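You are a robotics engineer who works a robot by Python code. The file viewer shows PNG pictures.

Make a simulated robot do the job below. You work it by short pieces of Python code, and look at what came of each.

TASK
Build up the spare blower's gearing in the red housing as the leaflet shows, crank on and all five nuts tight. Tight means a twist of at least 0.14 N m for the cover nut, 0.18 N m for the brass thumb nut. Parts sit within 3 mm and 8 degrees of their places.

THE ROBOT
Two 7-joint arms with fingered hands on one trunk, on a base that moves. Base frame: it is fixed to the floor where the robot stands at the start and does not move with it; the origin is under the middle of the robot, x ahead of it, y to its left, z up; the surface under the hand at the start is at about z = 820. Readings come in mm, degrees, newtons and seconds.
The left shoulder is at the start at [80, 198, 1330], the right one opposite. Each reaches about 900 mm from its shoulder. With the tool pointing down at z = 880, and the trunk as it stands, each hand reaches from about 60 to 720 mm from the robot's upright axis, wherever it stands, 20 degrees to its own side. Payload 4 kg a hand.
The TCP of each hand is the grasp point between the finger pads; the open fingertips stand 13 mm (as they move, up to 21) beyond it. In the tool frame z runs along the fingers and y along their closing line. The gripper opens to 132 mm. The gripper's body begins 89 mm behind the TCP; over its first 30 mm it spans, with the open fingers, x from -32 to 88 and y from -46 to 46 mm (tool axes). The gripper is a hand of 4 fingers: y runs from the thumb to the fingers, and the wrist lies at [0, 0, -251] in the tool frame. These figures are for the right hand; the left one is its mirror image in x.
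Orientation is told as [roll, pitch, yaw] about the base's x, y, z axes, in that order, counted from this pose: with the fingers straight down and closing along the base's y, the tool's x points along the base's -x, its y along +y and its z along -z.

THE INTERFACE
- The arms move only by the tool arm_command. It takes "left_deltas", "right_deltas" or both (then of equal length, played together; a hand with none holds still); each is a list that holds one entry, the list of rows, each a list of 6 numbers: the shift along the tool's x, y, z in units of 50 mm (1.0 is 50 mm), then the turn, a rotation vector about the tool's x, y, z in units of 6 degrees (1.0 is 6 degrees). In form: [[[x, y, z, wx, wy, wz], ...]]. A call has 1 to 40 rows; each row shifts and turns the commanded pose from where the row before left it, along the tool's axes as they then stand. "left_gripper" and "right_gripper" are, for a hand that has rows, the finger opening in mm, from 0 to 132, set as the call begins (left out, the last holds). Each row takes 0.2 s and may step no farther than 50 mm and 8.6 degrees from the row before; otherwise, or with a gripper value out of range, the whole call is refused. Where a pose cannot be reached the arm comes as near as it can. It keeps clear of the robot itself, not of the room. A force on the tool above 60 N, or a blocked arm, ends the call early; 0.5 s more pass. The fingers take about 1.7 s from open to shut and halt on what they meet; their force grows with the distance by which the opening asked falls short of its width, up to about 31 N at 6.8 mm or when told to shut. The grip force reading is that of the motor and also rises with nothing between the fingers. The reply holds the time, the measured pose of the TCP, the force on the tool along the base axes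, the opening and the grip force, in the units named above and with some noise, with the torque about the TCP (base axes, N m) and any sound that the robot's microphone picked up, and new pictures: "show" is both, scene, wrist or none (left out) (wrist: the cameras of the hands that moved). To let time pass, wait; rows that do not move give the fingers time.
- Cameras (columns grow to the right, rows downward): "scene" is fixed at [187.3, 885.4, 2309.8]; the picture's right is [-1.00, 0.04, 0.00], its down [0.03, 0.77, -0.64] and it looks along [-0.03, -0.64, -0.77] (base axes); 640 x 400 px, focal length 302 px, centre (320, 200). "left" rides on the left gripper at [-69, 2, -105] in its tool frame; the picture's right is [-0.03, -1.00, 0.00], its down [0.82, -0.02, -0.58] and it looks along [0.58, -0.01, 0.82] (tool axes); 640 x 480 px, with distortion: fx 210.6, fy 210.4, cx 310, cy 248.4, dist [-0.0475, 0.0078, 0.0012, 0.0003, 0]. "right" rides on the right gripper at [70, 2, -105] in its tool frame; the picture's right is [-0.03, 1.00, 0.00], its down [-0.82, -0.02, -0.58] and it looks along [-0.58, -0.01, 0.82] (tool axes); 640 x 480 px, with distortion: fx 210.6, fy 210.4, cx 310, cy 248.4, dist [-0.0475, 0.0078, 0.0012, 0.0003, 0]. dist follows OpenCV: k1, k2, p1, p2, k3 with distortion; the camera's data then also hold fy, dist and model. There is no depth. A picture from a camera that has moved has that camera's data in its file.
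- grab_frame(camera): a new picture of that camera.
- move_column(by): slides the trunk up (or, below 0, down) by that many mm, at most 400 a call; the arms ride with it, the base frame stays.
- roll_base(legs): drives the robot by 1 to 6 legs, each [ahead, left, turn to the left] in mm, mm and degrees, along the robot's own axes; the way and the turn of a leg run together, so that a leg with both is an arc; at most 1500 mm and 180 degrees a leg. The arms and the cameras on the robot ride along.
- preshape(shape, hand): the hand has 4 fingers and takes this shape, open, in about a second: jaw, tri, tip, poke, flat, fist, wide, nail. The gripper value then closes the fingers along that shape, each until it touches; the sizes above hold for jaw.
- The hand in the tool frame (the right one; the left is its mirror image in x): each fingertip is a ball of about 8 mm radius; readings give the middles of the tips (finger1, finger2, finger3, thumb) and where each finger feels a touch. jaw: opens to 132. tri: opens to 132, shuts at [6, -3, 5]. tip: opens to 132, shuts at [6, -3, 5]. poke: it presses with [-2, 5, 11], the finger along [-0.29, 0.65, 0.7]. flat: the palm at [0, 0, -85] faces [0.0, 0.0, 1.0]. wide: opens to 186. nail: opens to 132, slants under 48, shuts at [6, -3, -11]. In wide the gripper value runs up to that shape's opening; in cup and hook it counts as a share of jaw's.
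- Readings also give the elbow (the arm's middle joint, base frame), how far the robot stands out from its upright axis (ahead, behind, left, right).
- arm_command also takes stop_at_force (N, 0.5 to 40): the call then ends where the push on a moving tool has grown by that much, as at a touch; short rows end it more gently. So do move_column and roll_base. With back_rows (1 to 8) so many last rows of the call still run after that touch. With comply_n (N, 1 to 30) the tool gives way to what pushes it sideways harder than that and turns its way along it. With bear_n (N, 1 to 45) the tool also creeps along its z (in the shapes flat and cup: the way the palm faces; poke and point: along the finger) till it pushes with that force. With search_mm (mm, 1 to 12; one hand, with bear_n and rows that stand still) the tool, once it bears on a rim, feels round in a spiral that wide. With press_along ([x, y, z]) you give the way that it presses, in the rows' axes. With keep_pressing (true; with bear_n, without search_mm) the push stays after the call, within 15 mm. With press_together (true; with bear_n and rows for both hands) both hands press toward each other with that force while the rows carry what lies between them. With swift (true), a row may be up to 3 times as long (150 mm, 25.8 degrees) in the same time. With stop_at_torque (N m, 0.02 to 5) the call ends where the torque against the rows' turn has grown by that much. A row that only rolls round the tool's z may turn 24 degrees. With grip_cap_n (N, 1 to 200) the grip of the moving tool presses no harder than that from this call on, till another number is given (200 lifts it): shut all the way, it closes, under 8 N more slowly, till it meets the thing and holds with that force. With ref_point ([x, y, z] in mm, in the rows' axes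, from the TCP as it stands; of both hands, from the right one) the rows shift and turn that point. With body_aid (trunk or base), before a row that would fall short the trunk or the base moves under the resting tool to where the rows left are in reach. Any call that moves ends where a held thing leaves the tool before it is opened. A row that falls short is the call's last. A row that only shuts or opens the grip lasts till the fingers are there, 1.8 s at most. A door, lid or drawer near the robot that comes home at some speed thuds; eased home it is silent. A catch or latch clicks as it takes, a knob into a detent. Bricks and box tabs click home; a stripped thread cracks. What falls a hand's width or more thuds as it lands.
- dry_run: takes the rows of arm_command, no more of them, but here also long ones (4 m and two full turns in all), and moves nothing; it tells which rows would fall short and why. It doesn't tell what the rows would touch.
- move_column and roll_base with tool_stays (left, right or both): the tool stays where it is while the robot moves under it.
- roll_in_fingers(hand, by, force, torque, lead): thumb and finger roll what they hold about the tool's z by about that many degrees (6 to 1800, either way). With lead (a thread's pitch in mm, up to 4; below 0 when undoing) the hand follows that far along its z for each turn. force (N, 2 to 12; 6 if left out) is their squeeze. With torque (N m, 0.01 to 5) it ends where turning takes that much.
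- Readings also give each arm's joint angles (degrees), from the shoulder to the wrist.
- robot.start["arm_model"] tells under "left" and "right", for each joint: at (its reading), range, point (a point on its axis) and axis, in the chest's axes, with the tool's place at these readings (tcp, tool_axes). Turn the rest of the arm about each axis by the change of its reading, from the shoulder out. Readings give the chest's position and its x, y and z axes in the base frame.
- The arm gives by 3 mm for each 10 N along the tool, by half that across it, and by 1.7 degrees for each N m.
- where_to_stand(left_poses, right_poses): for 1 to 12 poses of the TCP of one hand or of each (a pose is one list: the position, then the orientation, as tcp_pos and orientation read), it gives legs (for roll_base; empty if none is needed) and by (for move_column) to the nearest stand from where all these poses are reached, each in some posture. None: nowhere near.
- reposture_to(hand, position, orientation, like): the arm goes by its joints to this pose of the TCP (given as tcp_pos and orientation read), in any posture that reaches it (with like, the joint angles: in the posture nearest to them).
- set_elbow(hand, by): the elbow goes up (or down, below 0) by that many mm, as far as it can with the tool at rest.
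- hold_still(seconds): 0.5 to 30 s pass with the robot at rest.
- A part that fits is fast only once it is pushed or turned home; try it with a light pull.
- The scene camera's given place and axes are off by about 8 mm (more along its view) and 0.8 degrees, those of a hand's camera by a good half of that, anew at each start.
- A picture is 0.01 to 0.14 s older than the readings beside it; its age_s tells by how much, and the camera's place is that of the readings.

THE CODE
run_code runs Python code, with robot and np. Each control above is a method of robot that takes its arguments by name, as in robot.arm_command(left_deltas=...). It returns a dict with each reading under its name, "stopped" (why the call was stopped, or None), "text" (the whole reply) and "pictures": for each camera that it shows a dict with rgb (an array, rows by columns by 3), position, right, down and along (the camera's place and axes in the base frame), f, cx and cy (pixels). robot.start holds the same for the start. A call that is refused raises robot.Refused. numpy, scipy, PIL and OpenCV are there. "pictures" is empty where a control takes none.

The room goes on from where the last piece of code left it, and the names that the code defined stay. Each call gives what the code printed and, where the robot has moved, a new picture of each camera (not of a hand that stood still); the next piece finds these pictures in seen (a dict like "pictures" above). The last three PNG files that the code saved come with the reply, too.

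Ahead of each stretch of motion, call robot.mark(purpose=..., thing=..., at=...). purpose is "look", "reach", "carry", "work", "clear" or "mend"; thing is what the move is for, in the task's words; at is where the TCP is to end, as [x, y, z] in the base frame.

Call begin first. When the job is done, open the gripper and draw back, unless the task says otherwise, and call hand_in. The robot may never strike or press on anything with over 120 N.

Request:
begin()

```text
The code runs in /workdir/runs/start0.
t: 0.0
left_tcp_pos: [412.2, 203.2, 986.9]
left_orientation: [0.0, 0.1, -0.1]
left_wrist_force: [0.1, 0.5, 0.1]
left_ft_torque: [-0.01, 0.02, 0.01]
left_width: 131.8
left_finger_force: 0.0
left_shape: jaw
left_fingertips: [[-18.0, 74.4, 4.9], [17.9, 74.3, 4.5], [17.4, -74.1, 4.8], [-17.9, -74.2, 5.0]]
left_joint angles: [0.9, -42.6, 95.2, 64.3, 109.9, 159.4, -161.0]
left_elbow: [122.2, 198.6, 1132.6]
right_tcp_pos: [483.9, -213.6, 986.8]
right_orientation: [0.0, -0.1, 0.1]
right_wrist_force: [-0.3, -0.5, -0.4]
right_ft_torque: [0.02, -0.02, 0.01]
right_width: 131.9
right_finger_force: 0.2
right_shape: jaw
right_fingertips: [[18.3, 74.2, 5.4], [-17.6, 74.2, 4.5], [-18.1, -74.3, 5.1], [17.8, -74.2, 4.5]]
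right_joint angles: [2.3, -17.2, 80.7, 54.6, 105.8, 163.9, 13.5]
right_elbow: [197.8, -204.9, 1125.5]
trunk travel left (down, up): [-739.0, 101.0]
robot x, y, heading: [0.4, 1.5, 0.1]
stands out: [539.0, 275.0, 286.0, 297.0]
chest position: [2.2, -0.2, 1330.3]
chest axes: [[1.0, 0.0, -0.0016], [0.0, 1.0, 0.0], [0.0016, 0.0, 1.0]]
at 0 s; pictures: scene, right, left
```

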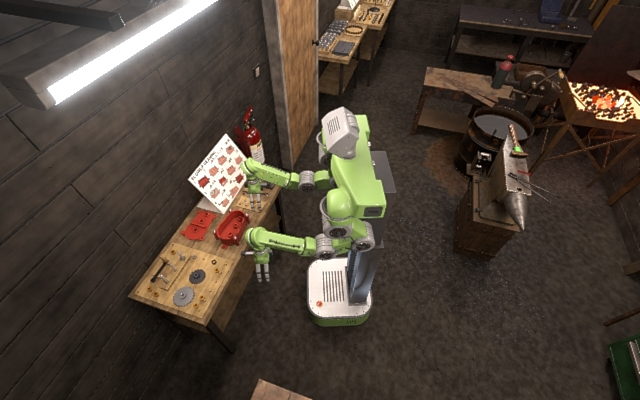

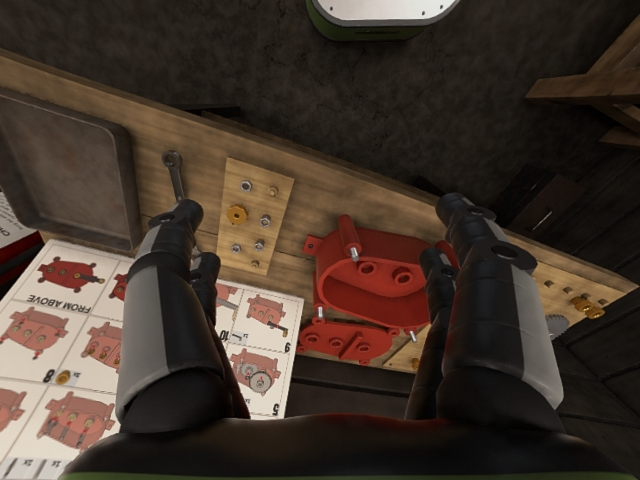

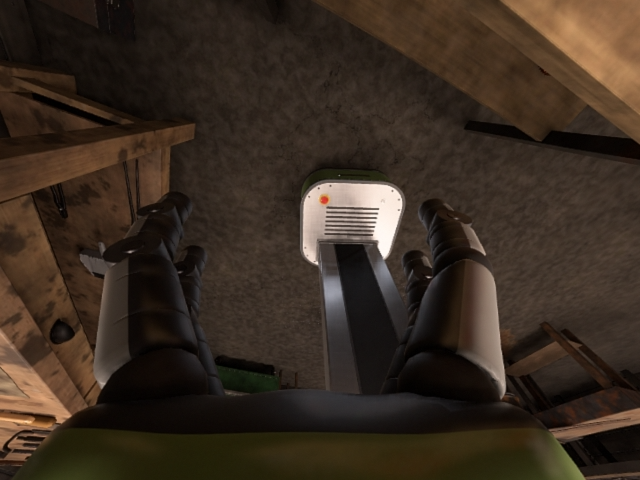

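```python
from PIL import Image
import cv2, json
print(robot.start.keys())
P=robot.start['pictures']
for k,v in P.items():
    print(k,{a:(b if a!='rgb' else b.shape) for a,b in v.items()})
print(robot.start['arm_model'])
def save(img,name,box=None,s=3):
    if box is not None:
        img=img[box[1]:box[3],box[0]:box[2]]
    im=cv2.resize(np.ascontiguousarray(img),None,fx=s,fy=s,interpolation=cv2.INTER_CUBIC)
    Image.fromarray(im).save(name)
save(P['scene']['rgb'],'a.png',(120,120,300,340),5)
save(P['right']['rgb'],'b.png',(0,220,330,480),4)
save(P['right']['rgb'],'c.png',(140,130,480,380),4)
```

```text
dict_keys(['stopped', 'text', 't', 'left_tcp_pos', 'left_orientation', 'left_wrist_force', 'left_ft_torque', 'left_width', 'left_finger_force', 'left_shape', 'left_fingertips', 'left_joint angles', 'left_elbow', 'right_tcp_pos', 'right_orientation', 'right_wrist_force', 'right_ft_torque', 'right_width', 'right_finger_force', 'right_shape', 'right_fingertips', 'right_joint angles', 'right_elbow', 'trunk travel left (down, up)', 'robot x, y, heading', 'stands out', 'chest position', 'chest axes', 'pictures', 'arm_model'])
scene {'position': array([ 187.3,  885.4, 2309.8]), 'right': array([-0.9991,  0.0431,  0.    ]), 'down': array([ 0.0331,  0.7686, -0.6389]), 'along': array([-0.0275, -0.6383, -0.7693]), 'f': 301.6, 'cx': 320.0, 'cy': 200.0, 'age_s': 0.019, 'rgb': (400, 640, 3)}
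right {'position': array([ 416.4, -212.4, 1091.8]), 'right': array([0.0264, 0.9997, 0.0013]), 'down': array([ 0.8156, -0.0223,  0.5782]), 'along': array([ 0.578 , -0.0142, -0.8159]), 'f': 210.6, 'cx': 310.0, 'cy': 248.4, 'fy': 210.4, 'dist': array([-0.0475,  0.0078,  0.0012,  0.0003,  0.    ]), 'model': 'radial', 'age_s': 0.035, 'rgb': (480, 640, 3)}
left {'position': array([ 482.7,  203.9, 1092.6]), 'right': array([ 2.500e-02, -9.997e-01,  3.000e-04]), 'down': array([-0.8153, -0.0203,  0.5787]), 'along': array([-0.5785, -0.0147, -0.8156]), 'f': 210.6, 'cx': 310.0, 'cy': 248.4, 'fy': 210.4, 'dist': array([-0.0475,  0.0078,  0.0012,  0.0003,  0.    ]), 'model': 'radial', 'age_s': 0.037, 'rgb': (480, 640, 3)}
{'left': {'at': [0.93, -42.59, 95.19, 64.3, 109.94, 159.43, -160.98], 'range': [[-107.0, 107.0], [-66.0, 124.0], [-26.0, 95.0], [2.0, 147.0], [-164.0, 164.0], [-164.0, 164.0], [-172.0, 172.0]], 'point': [[77.7, 197.6, 100.3], [77.8, 197.6, 0.3], [-35.6, 195.7, -123.6], [119.8, 198.2, -196.7], [223.1, 199.9, -184.5], [408.0, 202.9, -90.3], [408.1, 202.9, -160.3]], 'axis': [[-0.0016, 0.0, 1.0], [0.0162, -0.9999, 0.0001], [0.0162, -0.9999, 0.0001], [0.0162, -0.9999, 0.0001], [-0.8909, -0.0144, -0.4539], [-0.8198, 0.2822, 0.4983], [-0.0023, 0.0, 1.0]], 'slides': [False, False, False, False, False, False, False], 'tcp': [408.6, 202.9, -341.6], 'tool_axes': [[-1.0, 0.0, -0.0023], [0.0, 1.0, 0.0], [0.0023, 0.0, -1.0]]}, 'right': {'at': [2.33, -17.18, 80.73, 54.57, 105.81, 163.9, 13.48], 'range': [[-107.0, 107.0], [-66.0, 124.0], [-26.0, 95.0], [2.0, 147.0], [-164.0, 164.0], [-164.0, 164.0], [-172.0, 172.0]], 'point': [[77.7, -197.5, 100.3], [77.8, -197.5, 0.3], [28.5, -195.5, -160.3], [194.9, -202.2, -202.5], [297.9, -206.4, -188.1], [480.5, -213.8, -90.0], [480.7, -213.8, -160.0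]], 'axis': [[0.0016, 0.0, -1.0], [-0.0406, -0.9992, 0.0], [-0.0406, -0.9992, 0.0], [-0.0406, -0.9992, 0.0], [0.8804, -0.0358, 0.4728], [0.8436, 0.2019, -0.4977], [0.0029, 0.0002, -1.0]], 'slides': [False, False, False, False, False, False, False], 'tcp': [481.3, -213.8, -341.3], 'tool_axes': [[-1.0, 0.0002, -0.0029], [0.0002, 1.0, 0.0002], [0.0029, 0.0002, -1.0]]}}
at 0 s; pictures: a.png, b.png, c.png
```

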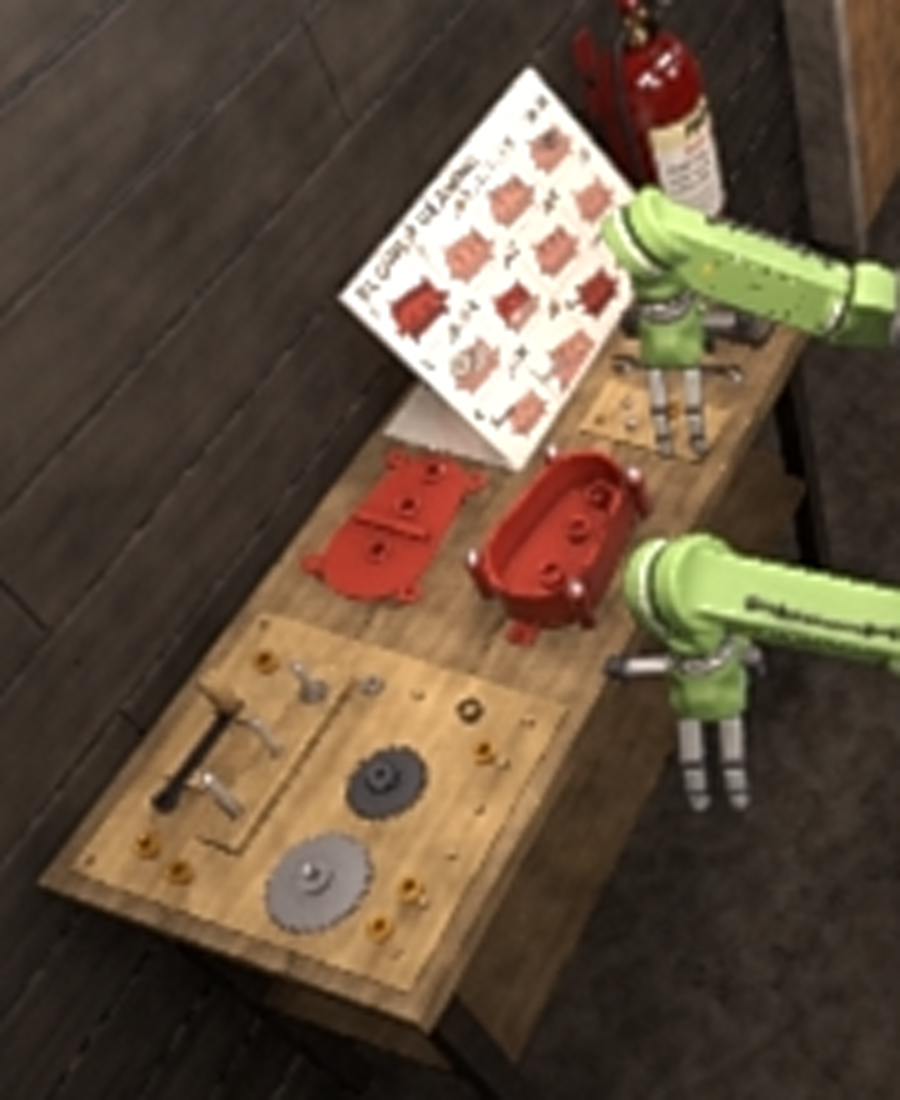

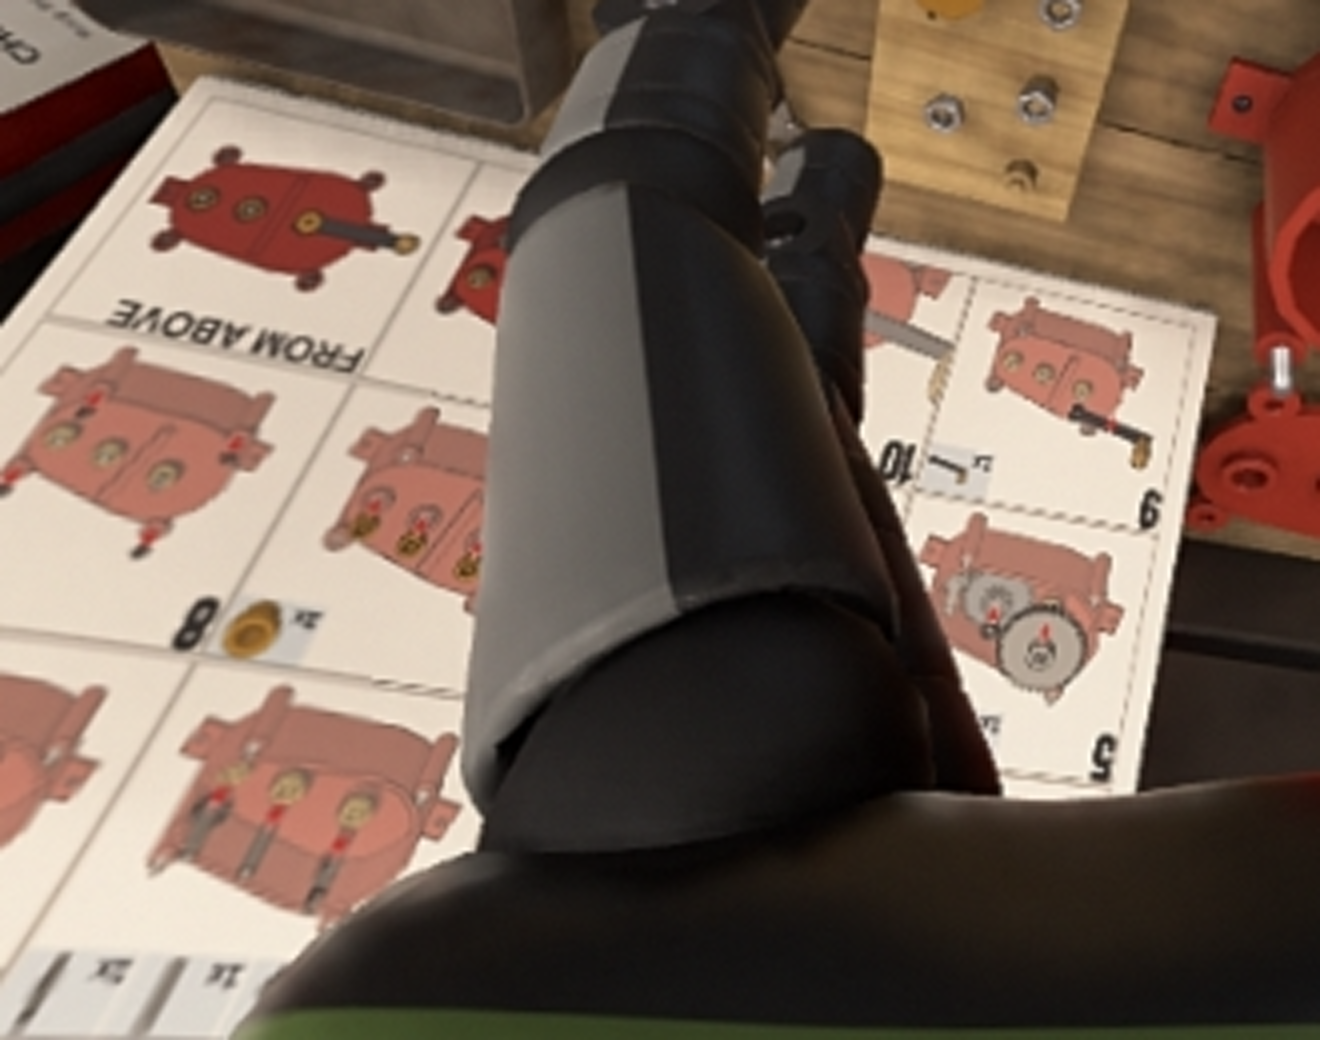

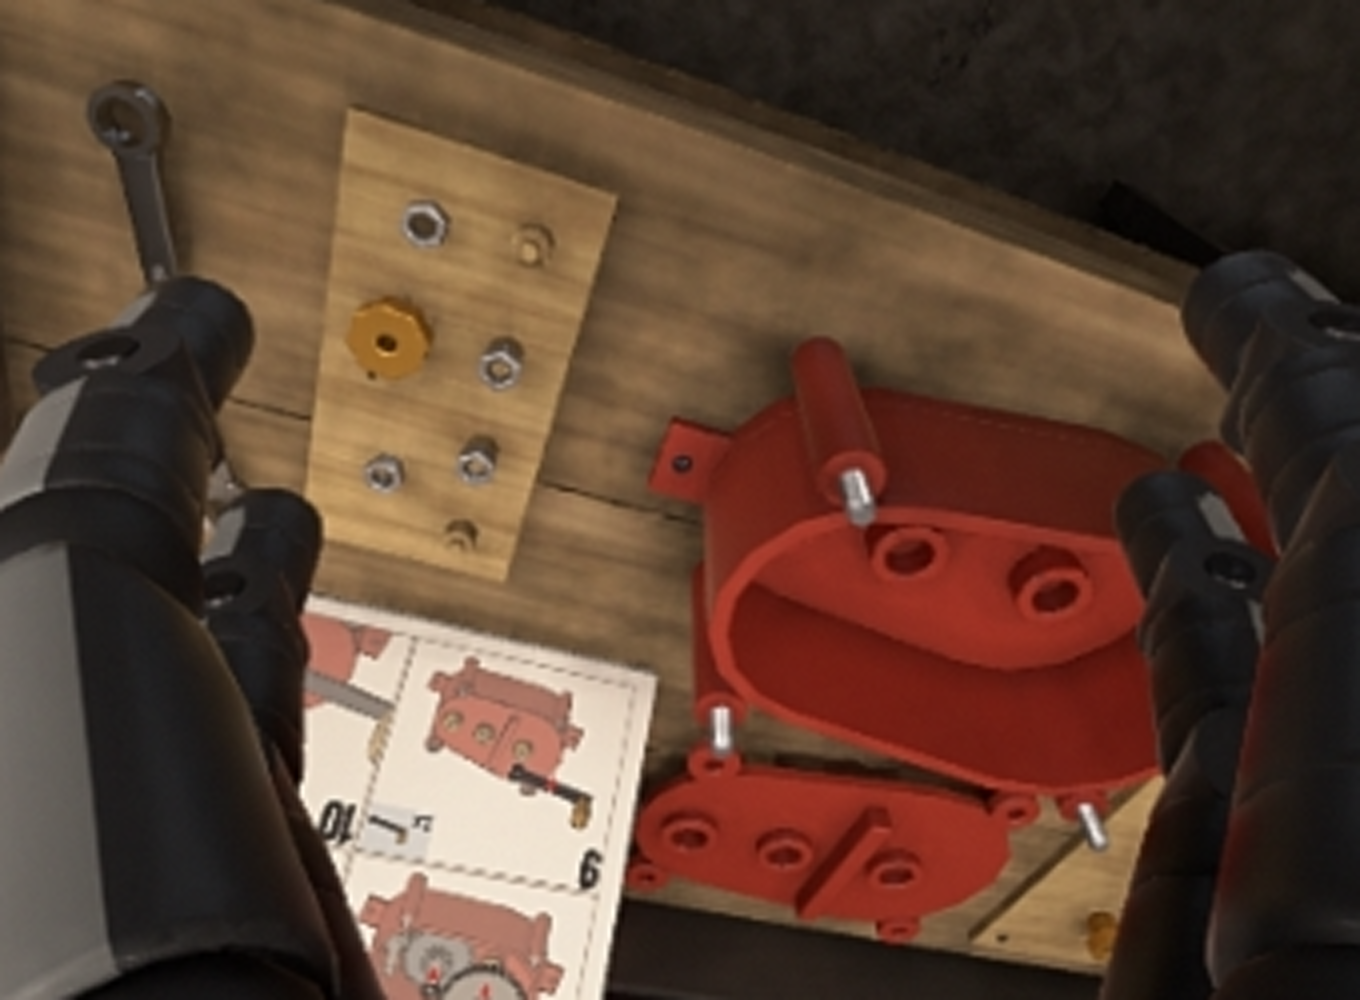

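```python
from scipy.spatial.transform import Rotation as Rot
import time
def camR(c): return np.array([c['right'],c['down'],c['along']]).T
def ray(c,u,v):
    fy=c.get('fy',c['f'])
    K=np.array([[c['f'],0,c['cx']],[0,fy,c['cy']],[0,0,1]])
    d=np.array(c.get('dist',np.zeros(5)),float)
    p=cv2.undistortPointsIter(np.array([[[u,v]]],float),K,d,None,None,(cv2.TERM_CRITERIA_COUNT|cv2.TERM_CRITERIA_EPS,50,1e-9))[0,0]
    r=camR(c)@np.array([p[0],p[1],1]); return r/np.linalg.norm(r)
def hit(c,u,v,z=820):
    r=ray(c,u,v); o=np.array(c['position']); return o+r*(z-o[2])/r[2]
def proj(c,X):
    X=np.atleast_2d(X).astype(float)
    q=(X-np.array(c['position']))@camR(c)
    x=q[:,0]/q[:,2]; y=q[:,1]/q[:,2]
    k1,k2,p1,p2,k3=c.get('dist',np.zeros(5))
    r2=x*x+y*y; f=1+k1*r2+k2*r2**2+k3*r2**3
    xd=x*f+2*p1*x*y+p2*(r2+2*x*x); yd=y*f+p1*(r2+2*y*y)+2*p2*x*y
    out=np.stack([c['f']*xd+c['cx'],c.get('fy',c['f'])*yd+c['cy']],1)
    out[q[:,2]<=0]=-1e4
    return out
def tri(obs):
    A=np.zeros((3,3));b=np.zeros(3)
    for c,u,v in obs:
        r=ray(c,u,v);M=np.eye(3)-np.outer(r,r);A+=M;b+=M@np.array(c['position'])
    X=np.linalg.solve(A,b)
    return X,[np.round(proj(c,X)[0]-[u,v],1) for c,u,v in obs]
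def avg(cam,n=6):
    ims=[]
    for i in range(n):
        r=robot.grab_frame(camera=cam); c=r['pictures'][cam]; ims.append(c['rgb'].astype(float))
    c=dict(c); c['rgb']=np.clip(np.mean(ims,0),0,255).astype(np.uint8); return c
def ortho(c,z,x0,x1,y0,y1,s=3,name=None,grid=50):
    # picture: up=+x, left=+y
    xs=x1-(np.arange(int((x1-x0)*s))+.5)/s; ys=y1-(np.arange(int((y1-y0)*s))+.5)/s
    Y,X=np.meshgrid(ys,xs)
    uv=proj(c,np.stack([X.ravel(),Y.ravel(),np.full(X.size,z)],1)).reshape(X.shape+(2,)).astype(np.float32)
    im=cv2.remap(c['rgb'],uv[...,0],uv[...,1],cv2.INTER_CUBIC)
    if grid:
        for x in np.arange(np.ceil(x0/grid)*grid,x1,grid):
            r=int((x1-x)*s); cv2.line(im,(0,r),(12,r),(0,255,255),1); cv2.putText(im,str(int(x)),(14,r+4),0,0.45,(0,255,255),1)
            for y in np.arange(np.ceil(y0/grid)*grid,y1,grid):
                cv2.drawMarker(im,(int((y1-y)*s),r),(0,255,255),cv2.MARKER_CROSS,6,1)
        for y in np.arange(np.ceil(y0/grid)*grid,y1,grid):
            q=int((y1-y)*s); cv2.line(im,(q,0),(q,12),(0,255,255),1); cv2.putText(im,str(int(y)),(q-14,26),0,0.45,(0,255,255),1)
    if name: Image.fromarray(im).save(name)
    return im
np.set_printoptions(precision=2,suppress=True)
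S0=avg('scene',8); R0=avg('right',6)
ortho(S0,820,300,1000,-600,550,1.2,'a.png')
ortho(R0,820,300,1000,-600,550,1.2,'b.png')
save(S0['rgb'],'c.png',(125,215,255,335),9)
print(robot.grab_frame(camera='scene')['text'])
```

```text
taken
at 0 s; pictures: a.png, b.png, c.png
```

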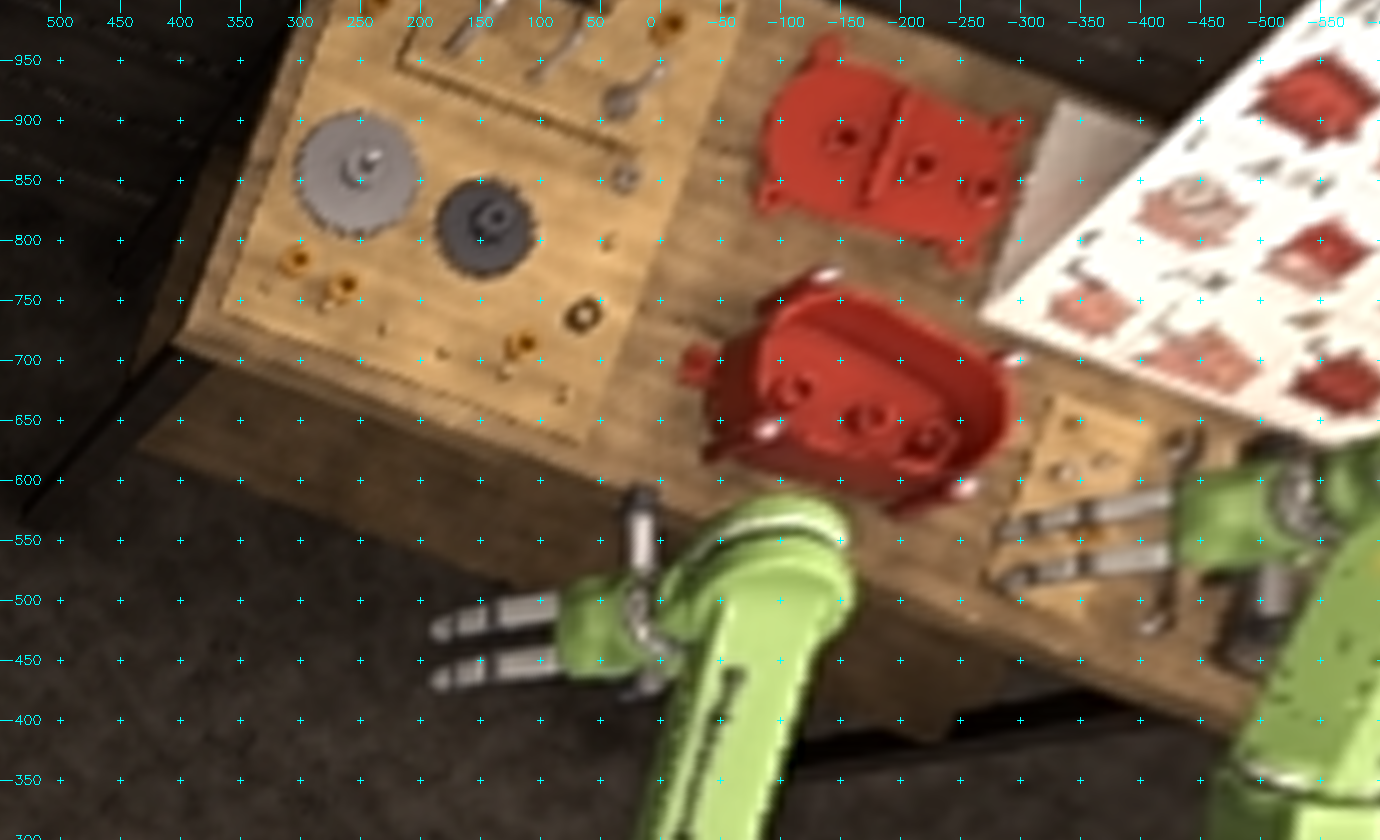

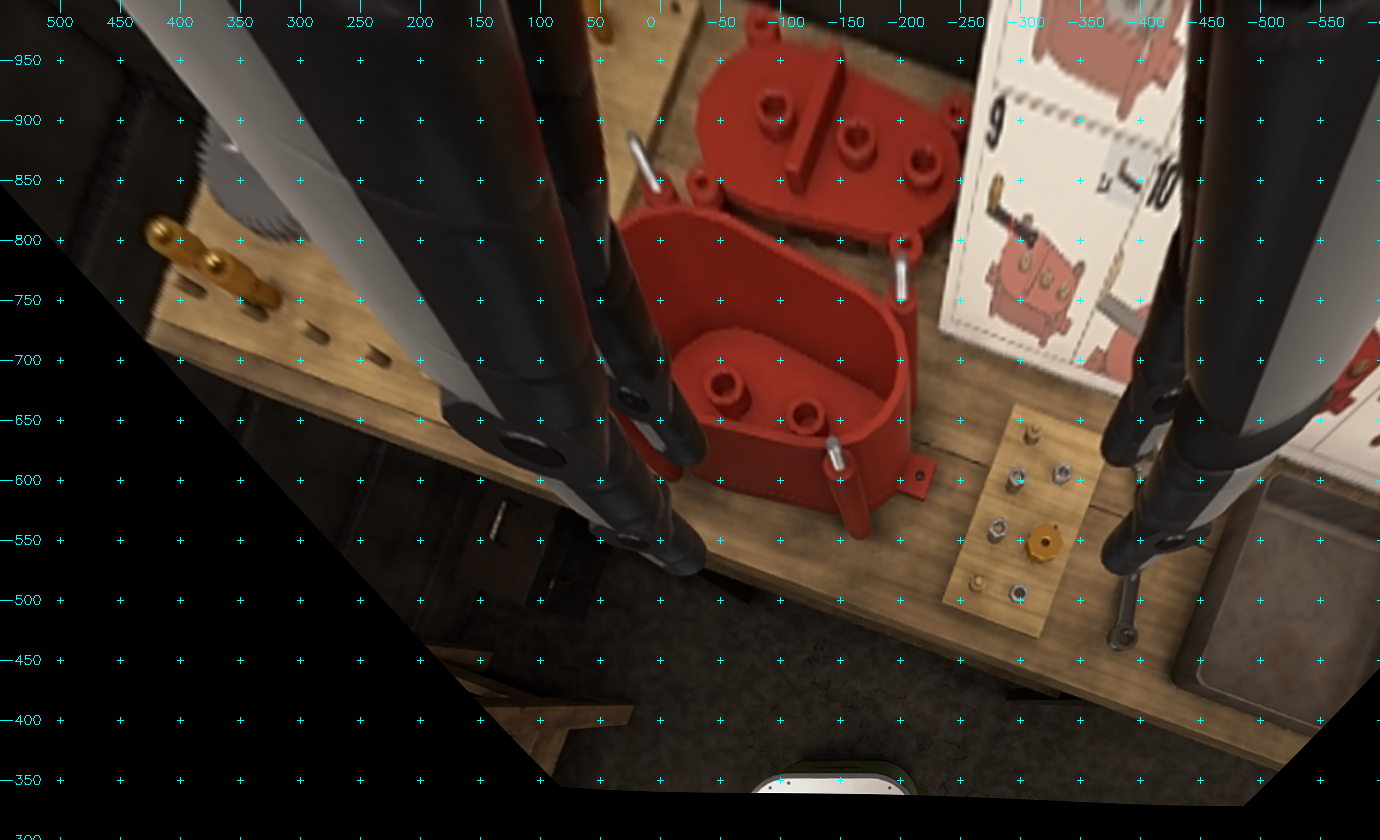

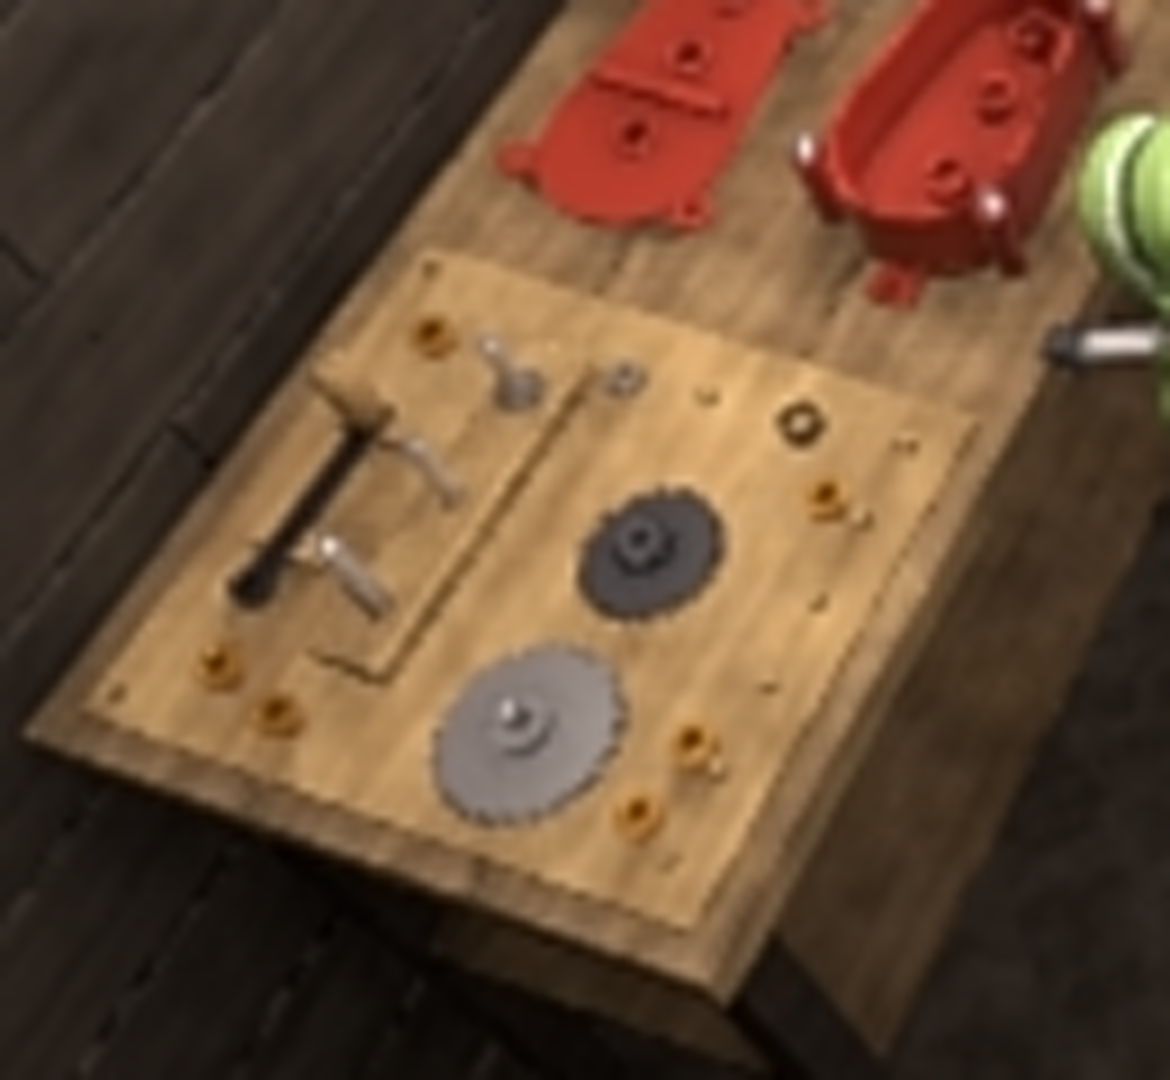

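```python
from scipy.optimize import least_squares
# matching points (ortho coordinates at z=820): scene vs right
def o2w(px,py): return np.array([1000-py/1.2,550-px/1.2,820])
pairs=[((982,316),(941,330)),((1048,397),(1013,404)),((175,343),(146,342)),((1152,622),(1122,636)),((825,45),(762,25)),((1010,128),(955,110)),((960,255),(905,245)),((768,200),(703,182))]
for a,b in pairs: print(o2w(*a),o2w(*b),o2w(*b)-o2w(*a))
A=hit(R0,304.5,298.5,822);B=hit(R0,50,239.5,822);print(A,B,np.linalg.norm(A-B),np.degrees(np.arctan2(*(A-B)[:2])))
print('base front',[hit(R0,380,40,z) for z in (50,150,250)],[hit(R0,380,27,z) for z in (200,250,300)])
obs=[(proj(S0,o2w(*a))[0],o2w(*b)) for a,b in pairs]
def rc(c,w):
    c=dict(c);M=Rot.from_rotvec(w).as_matrix()
    for k in('right','down','along'): c[k]=M@c[k]
    return c
r=least_squares(lambda w:np.concatenate([proj(rc(S0,w),X)[0]-uv for uv,X in obs[:4]]),np.zeros(3));print(np.degrees(r.x),r.fun)
Sw=r.x;S1=rc(S0,Sw)
e=(B-A)/np.linalg.norm(B-A)
for uv,P0 in (((188,179.6),A),((226,133.6),B)):
    d=ray(S1,*uv);o=S1['position'];t=((P0-o)@e)/(d@e);T=o+t*d;print(T,T-P0,np.linalg.norm(T-P0))
```

```text
[ 736.67 -268.33  820.  ] [ 725.   -234.17  820.  ] [-11.67  34.17   0.  ]
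[ 669.17 -323.33  820.  ] [ 663.33 -294.17  820.  ] [-5.83 29.17  0.  ]
[714.17 404.17 820.  ] [715.   428.33 820.  ] [ 0.83 24.17  0.  ]
[ 481.67 -410.    820.  ] [ 470. -385.  820.] [-11.67  25.     0.  ]
[ 962.5 -137.5  820. ] [979.17 -85.   820.  ] [16.67 52.5   0.  ]
[ 893.33 -291.67  820.  ] [ 908.33 -245.83  820.  ] [15.   45.83  0.  ]
[ 787.5 -250.   820. ] [ 795.83 -204.17  820.  ] [ 8.33 45.83  0.  ]
[833.33 -90.   820.  ] [848.33 -35.83 820.  ] [15.   54.17  0.  ]
[ 723.56 -230.59  822.  ] [ 577.61 -635.9   822.  ] 430.7949533432491 19.803267659568135
base front [array([223.28,  50.46,  50.  ]), array([241.82,  25.23, 150.  ]), array([260.36,  -0.  , 250.  ])] [array([220.71,   8.26, 200.  ]), array([231.68,  -4.11, 250.  ]), array([242.65, -16.48, 300.  ])]
[ 0.86 -0.19 -0.41] [ 0.36  0.52 -0.44 -0.33 -0.42  0.88  0.7  -1.3 ]
[ 860.1  -279.75 1087.85] [136.54 -49.17 265.85] 302.88284816144625
[ 713.99 -685.01 1074.27] [136.38 -49.11 252.27] 290.94598178973456
at 0 s; pictures: none, as the robot has not moved
```

```python
up=np.array([136.5,-49.1,259]);up/=np.linalg.norm(up)
LA,Le,Lu=A.copy(),e.copy(),up.copy()
def leaf(c,name,u0=-10,u1=445,v0=-10,v1=320,s=3,A=None,e=None,up=None):
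    A=LA if A is None else A; e=Le if e is None else e; up=Lu if up is None else up
    us=u0+(np.arange(int((u1-u0)*s))+.5)/s; vs=v1-(np.arange(int((v1-v0)*s))+.5)/s
    U,V=np.meshgrid(us,vs)
    X=A+U.reshape(-1,1)*e+V.reshape(-1,1)*up
    uv=proj(c,X).reshape(U.shape+(2,)).astype(np.float32)
    im=cv2.remap(c['rgb'],uv[...,0],uv[...,1],cv2.INTER_CUBIC)
    if name: Image.fromarray(im).save(name)
    return im
leaf(R0,'a.png');leaf(S1,'b.png',s=2.5)
ortho(S1,826,550,1120,-100,480,2.2,'c.png');
```

```text
at 0 s; pictures: a.png, b.png, c.png
```

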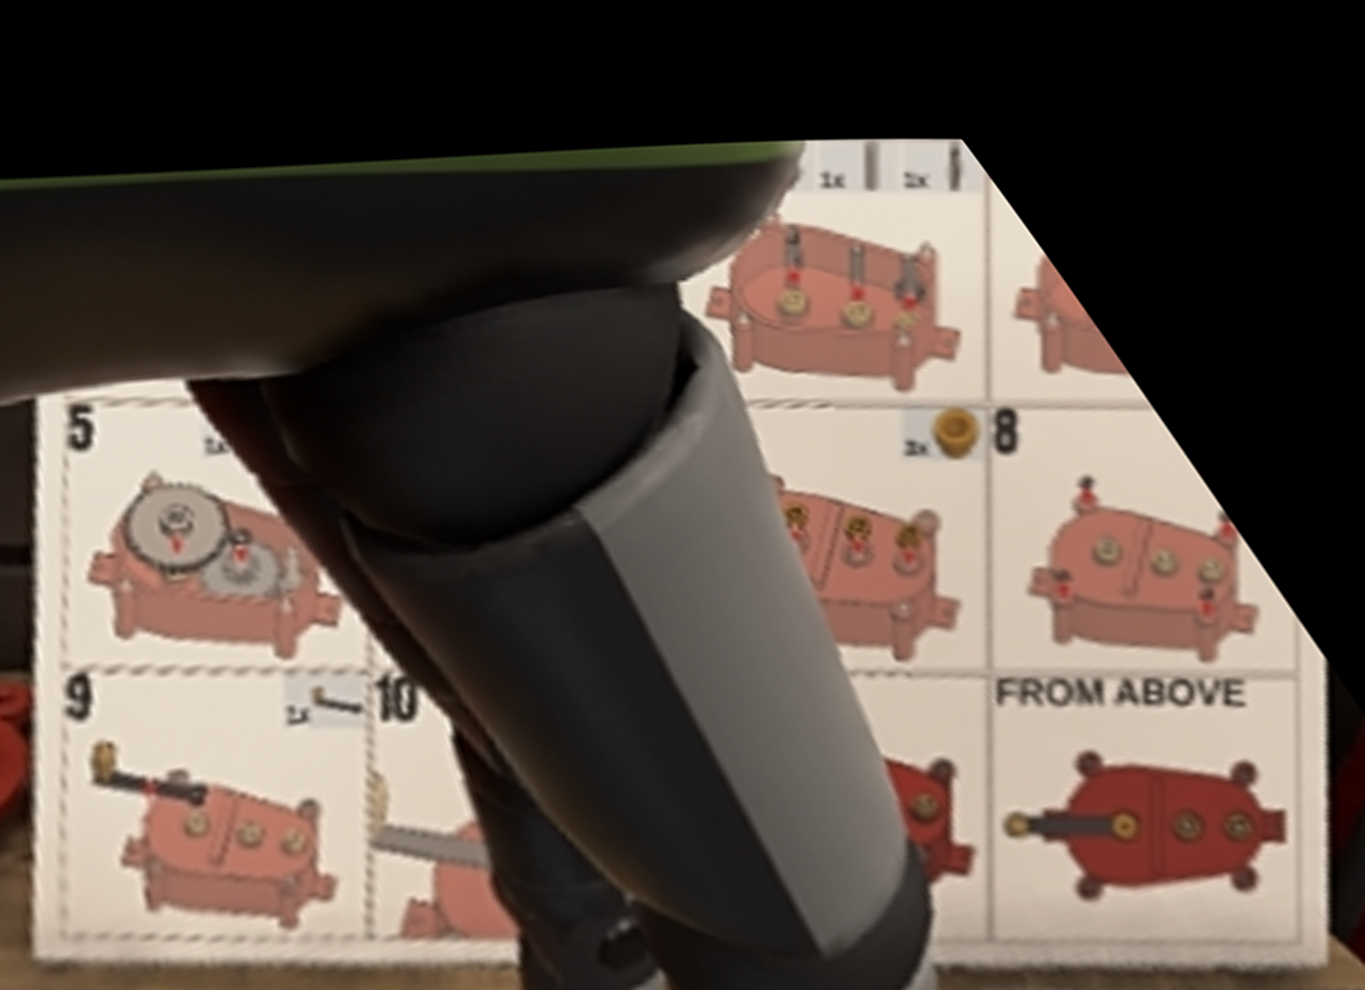

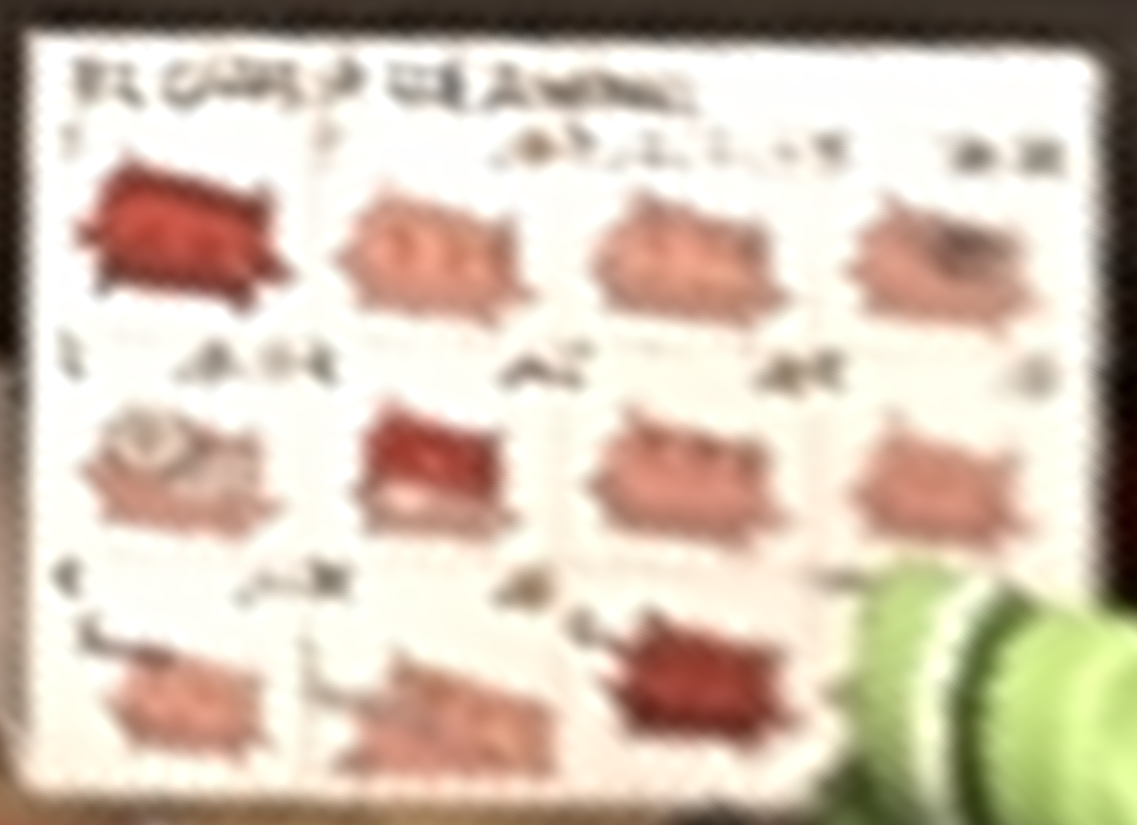

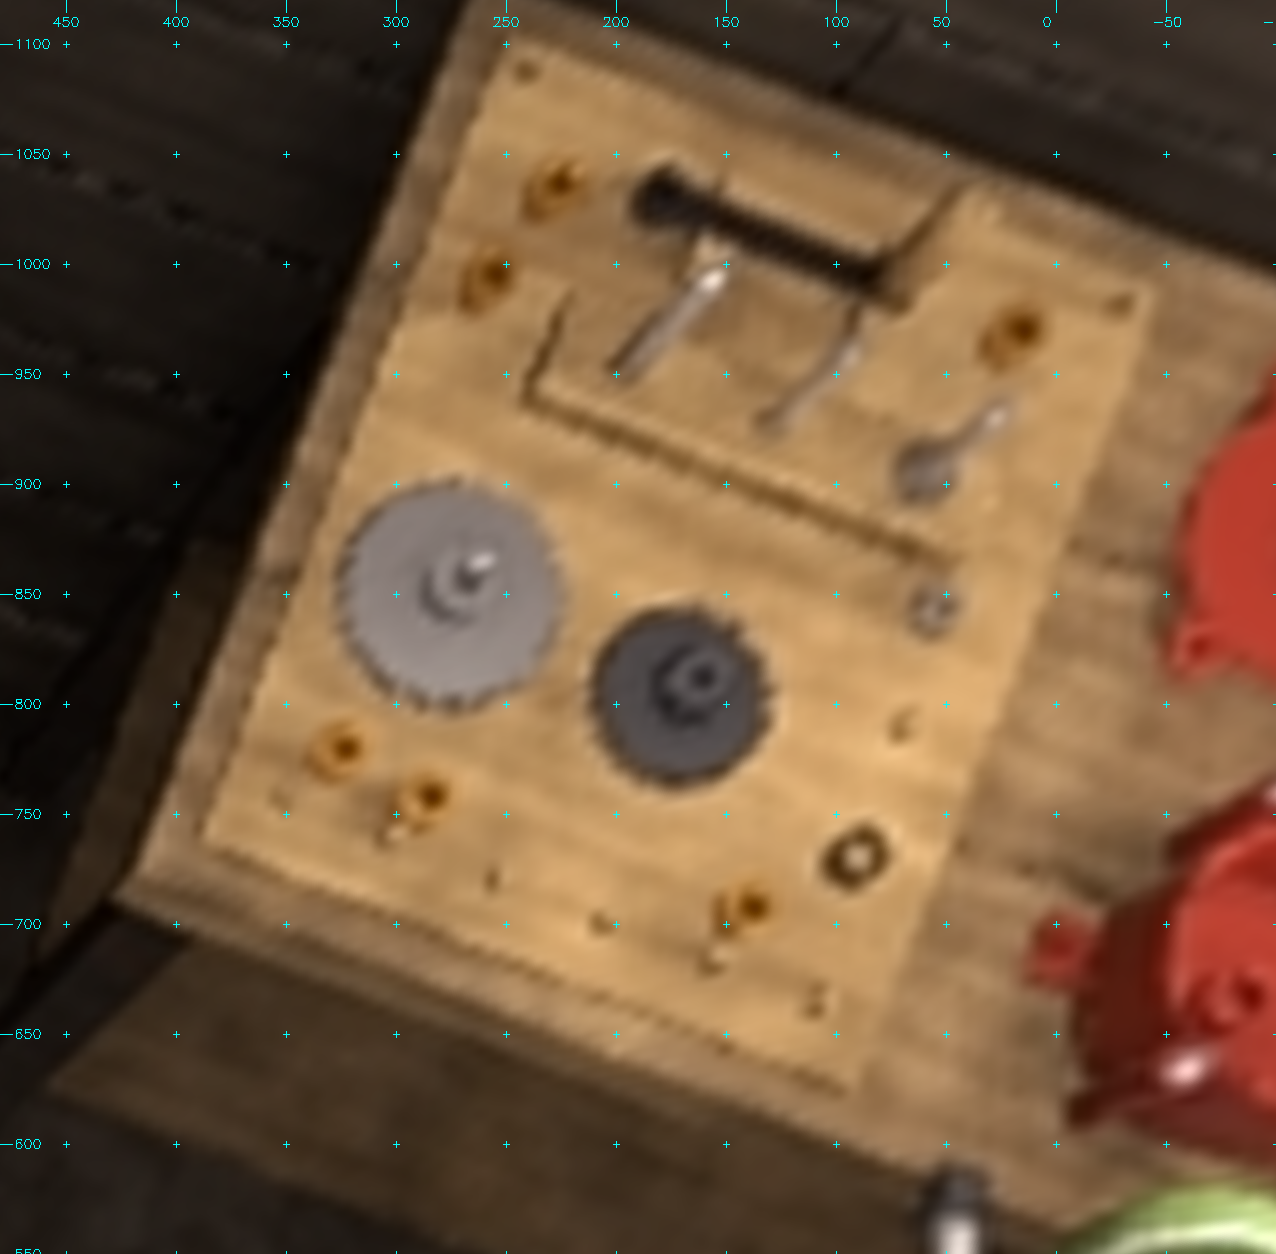

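```python
L0=avg('left',4)
TH=np.radians(-19.8); nB=np.array([np.cos(TH),np.sin(TH),0]); lB=np.array([-np.sin(TH),np.cos(TH),0]); zB=np.array([0,0,1.])
RB=np.array([nB,lB,zB]).T   # bench axes in base frame
def W(n,l,z): return RB@np.array([n,l,z],float)
def Bn(X): return RB.T@np.array(X,float)
for z in (100,150,200,250,300,350):
    print(z,'base',hit(L0,355,181,z)[0].round(),hit(R0,385,27,z)[0].round(),hit(L0,355,169,z)[0].round(),hit(R0,385,40,z)[0].round(),'shelf',Bn(hit(L0,400,45,z)).round(),Bn(hit(L0,538,138,z)).round(),Bn(hit(S1,165,315,z)).round(),Bn(hit(S1,225,335,z)).round())
print('edge',Bn(hit(L0,480,10,820)),Bn(hit(L0,635,135,820)),Bn(hit(R0,0,50,820)),Bn(hit(R0,638,287,820)))
save(S0['rgb'],'a.png',(130,180,400,380),5)
R_0=np.diag([-1.,1,-1])
def ori2R(o): return Rot.from_euler('xyz',o,degrees=True).as_matrix()@R_0
def R2ori(R): return Rot.from_matrix(R@R_0.T).as_euler('xyz',degrees=True)
def pose6(p,yaw): return list(map(float,p))+[0,0,float(yaw)]
lp=[pose6(W(878,572,845),160),pose6(W(890,347,845),160),pose6(W(593,580,845),160),pose6(W(647,70,850),160),pose6(W(647,70,960),160),pose6(W(894,471,950),160)]
rp=[pose6(W(876,167,850),-20),pose6(W(876,167,950),-20),pose6(W(629,-92,835),-20),pose6(W(647,137,930),-20)]
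print(robot.where_to_stand(left_poses=lp,right_poses=rp)['text'])
```

```text
100 base 176.0 199.0 231.0 233.0 shelf [666. 124. 100.] [ 648. -617.  100.] [1159.  537.  100.] [680. 533. 100.]
150 base 191.0 210.0 244.0 242.0 shelf [652. 135. 150.] [ 634. -568.  150.] [1130.  545.  150.] [662. 541. 150.]
200 base 207.0 221.0 257.0 251.0 shelf [638. 147. 200.] [ 621. -519.  200.] [1101.  553.  200.] [644. 550. 200.]
250 base 222.0 232.0 269.0 260.0 shelf [623. 159. 250.] [ 608. -470.  250.] [1072.  561.  250.] [625. 558. 250.]
300 base 238.0 243.0 282.0 270.0 shelf [609. 170. 300.] [ 595. -421.  300.] [1043.  569.  300.] [607. 566. 300.]
350 base 253.0 254.0 295.0 279.0 shelf [595. 182. 350.] [ 582. -372.  350.] [1014.  577.  350.] [589. 574. 350.]
edge [510.98 237.59 820.  ] [505.1  -19.67 820.  ] [ 512.96 -365.16  820.  ] [530.83 646.97 820.  ]
legs: [[450.0, -75.0, 0.0], [0.0, 0.0, -15.0]]
by: 0.0
at 0 s; pictures: scene, a.png
```

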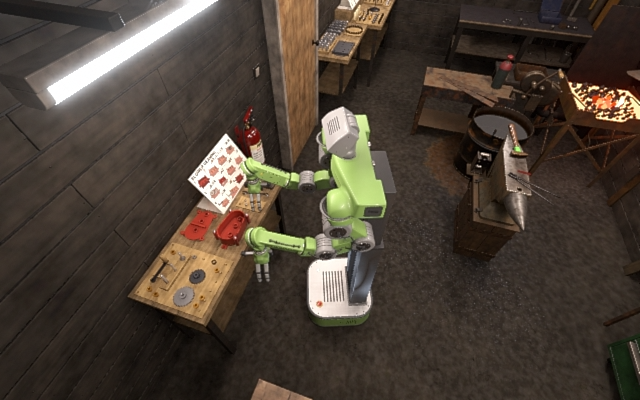

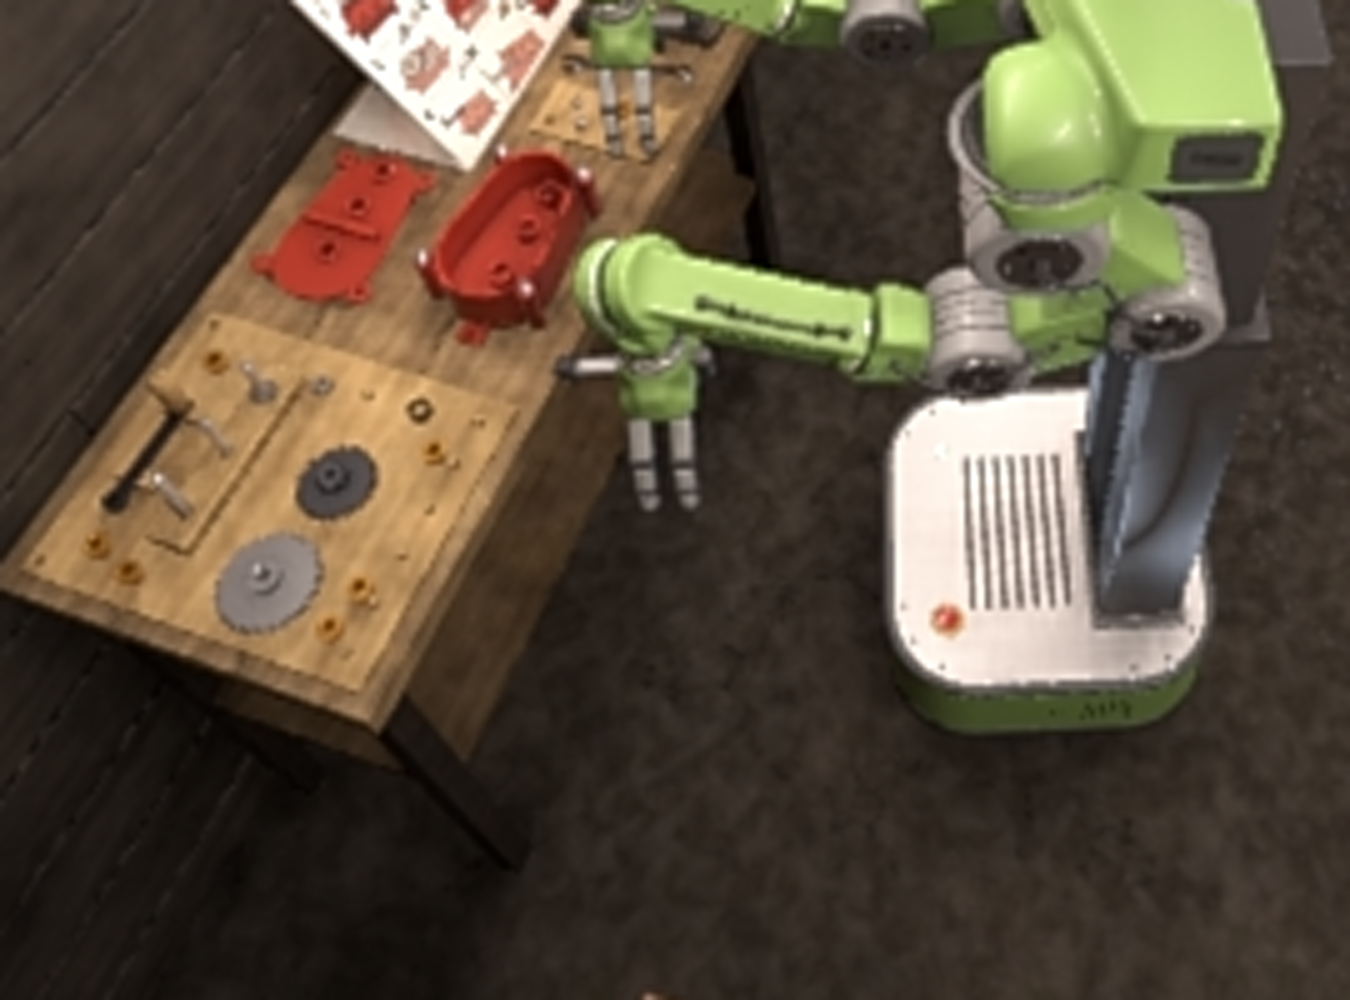

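```python
AM=robot.start['arm_model']
def fk(h,q,allpts=False):
    m=AM[h];R=np.eye(3);t=np.zeros(3);pts=[]
    for i in range(7):
        a=np.array(m['axis'][i]);a=a/np.linalg.norm(a);p=np.array(m['point'][i])
        pts.append(R@p+t)
        Ri=Rot.from_rotvec(a*np.radians(q[i]-m['at'][i])).as_matrix()
        t=R@(p-Ri@p)+t;R=R@Ri
    P=R@np.array(m['tcp'])+t;RR=R@np.array(m['tool_axes']).T
    return (P,RR,pts) if allpts else (P,RR)
def ik(h,p,R,q0=None):
    m=AM[h];rg=np.array(m['range']);q0=np.clip(np.array(m['at'] if q0 is None else q0,float),rg[:,0]+.01,rg[:,1]-.01)
    def f(q):
        P,RR=fk(h,q);return np.concatenate([P-p,200*Rot.from_matrix(RR@R.T).as_rotvec(),0.003*(q-q0)])
    r=least_squares(f,q0,bounds=(rg[:,0],rg[:,1]));return r.x,np.linalg.norm(r.fun[:6])
def Rz(d): return Rot.from_euler('z',d,degrees=True).as_matrix()
tg={'left':[(878,572,845),(890,347,845),(593,580,845),(647,70,850),(647,70,960),(894,471,950),(876,167,850)],'right':[(876,167,850),(876,167,950),(629,-92,835),(647,137,930),(647,220,930)]}
for st in [(260,260,1330),(280,260,1280)]:
  print(st)
  for h in tg:
    for t in tg[h]:
        q0=np.array(AM[h]['at']);q0[6]=15
        q,er=ik(h,np.array(t)-st,Rz(180 if h=='left' else 0)@R_0,q0);print(h,t,q.round(),round(er,1))
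for uv in [(234,353),(209,320),(223,332.4)]:
    print([Bn(hit(S1,*uv,z)).round() for z in (0,200,300,400,790)])
```

```text
(260, 260, 1330)
left (878, 572, 845) [ 12.  30.  30.  31. 144. 110.  43.] 0.0
left (890, 347, 845) [-11.  35.  24.  30. 145. 108.  67.] 0.0
left (593, 580, 845) [ 26. -47.  71.  77. 136. 125.  20.] 0.0
left (647, 70, 850) [-51.  11.  42.  45. 138. 122. 100.] 0.0
left (647, 70, 960) [-51.  13.  49.  52. 117. 151.  78.] 0.0
left (894, 471, 950) [  1.  29.  41.  35. 132. 132.  40.] 0.0
left (876, 167, 850) [-28.  69. -12.  19. 154.  90.  92.] 4.1
right (876, 167, 850) [-11.  29.  28.  36. 143. 114.  64.] 0.0
right (876, 167, 950) [-11.  27.  39.  41. 129. 136.  50.] 0.0
right (629, -92, 835) [ 28. -32.  60.  74. 134. 128.  16.] 0.0
right (647, 137, 930) [-14. -34.  68.  84. 107. 162.  31.] 0.0
right (647, 220, 930) [-27. -25.  64.  80. 106. 164.  43.] 0.0
(280, 260, 1280)
left (878, 572, 845) [ 12.  21.  43.  36. 137. 124.  34.] 0.0
left (890, 347, 845) [-12.  25.  38.  36. 137. 123.  59.] 0.0
left (593, 580, 845) [ 28. -54.  77.  84. 128. 137.  11.] 0.0
left (647, 70, 850) [-53.   8.  48.  51. 129. 136.  92.] 0.0
left (647, 70, 960) [-53.   9.  64.  45. 106. 164.  69.] 0.0
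left (894, 471, 950) [  1.  24.  51.  37. 121. 147.  29.] 0.0
left (876, 167, 850) [-29.  46.  19.  28. 143. 113.  82.] 0.0
right (876, 167, 850) [-11.  21.  39.  43. 134. 129.  55.] 0.0
right (876, 167, 950) [-11.  23.  48.  44. 115. 154.  37.] 0.0
right (629, -92, 835) [ 30. -37.  67.  80. 125. 141.   5.] 0.0
right (647, 137, 930) [-14. -49.  91.  76. 106. 164.  30.] 0.0
right (647, 220, 930) [-29. -40.  89.  69. 106. 164.  44.] 0.0
[array([599., 605.,   0.]), array([536., 630., 200.]), array([505., 643., 300.]), array([474., 656., 400.]), array([352., 705., 790.])]
[array([881., 457.,   0.]), array([794., 495., 200.]), array([751., 514., 300.]), array([707., 533., 400.]), array([537., 607., 790.])]
[array([739., 505.,   0.]), array([664., 539., 200.]), array([627., 556., 300.]), array([589., 573., 400.]), array([444., 639., 790.])]
at 0 s; pictures: none, as the robot has not moved
```

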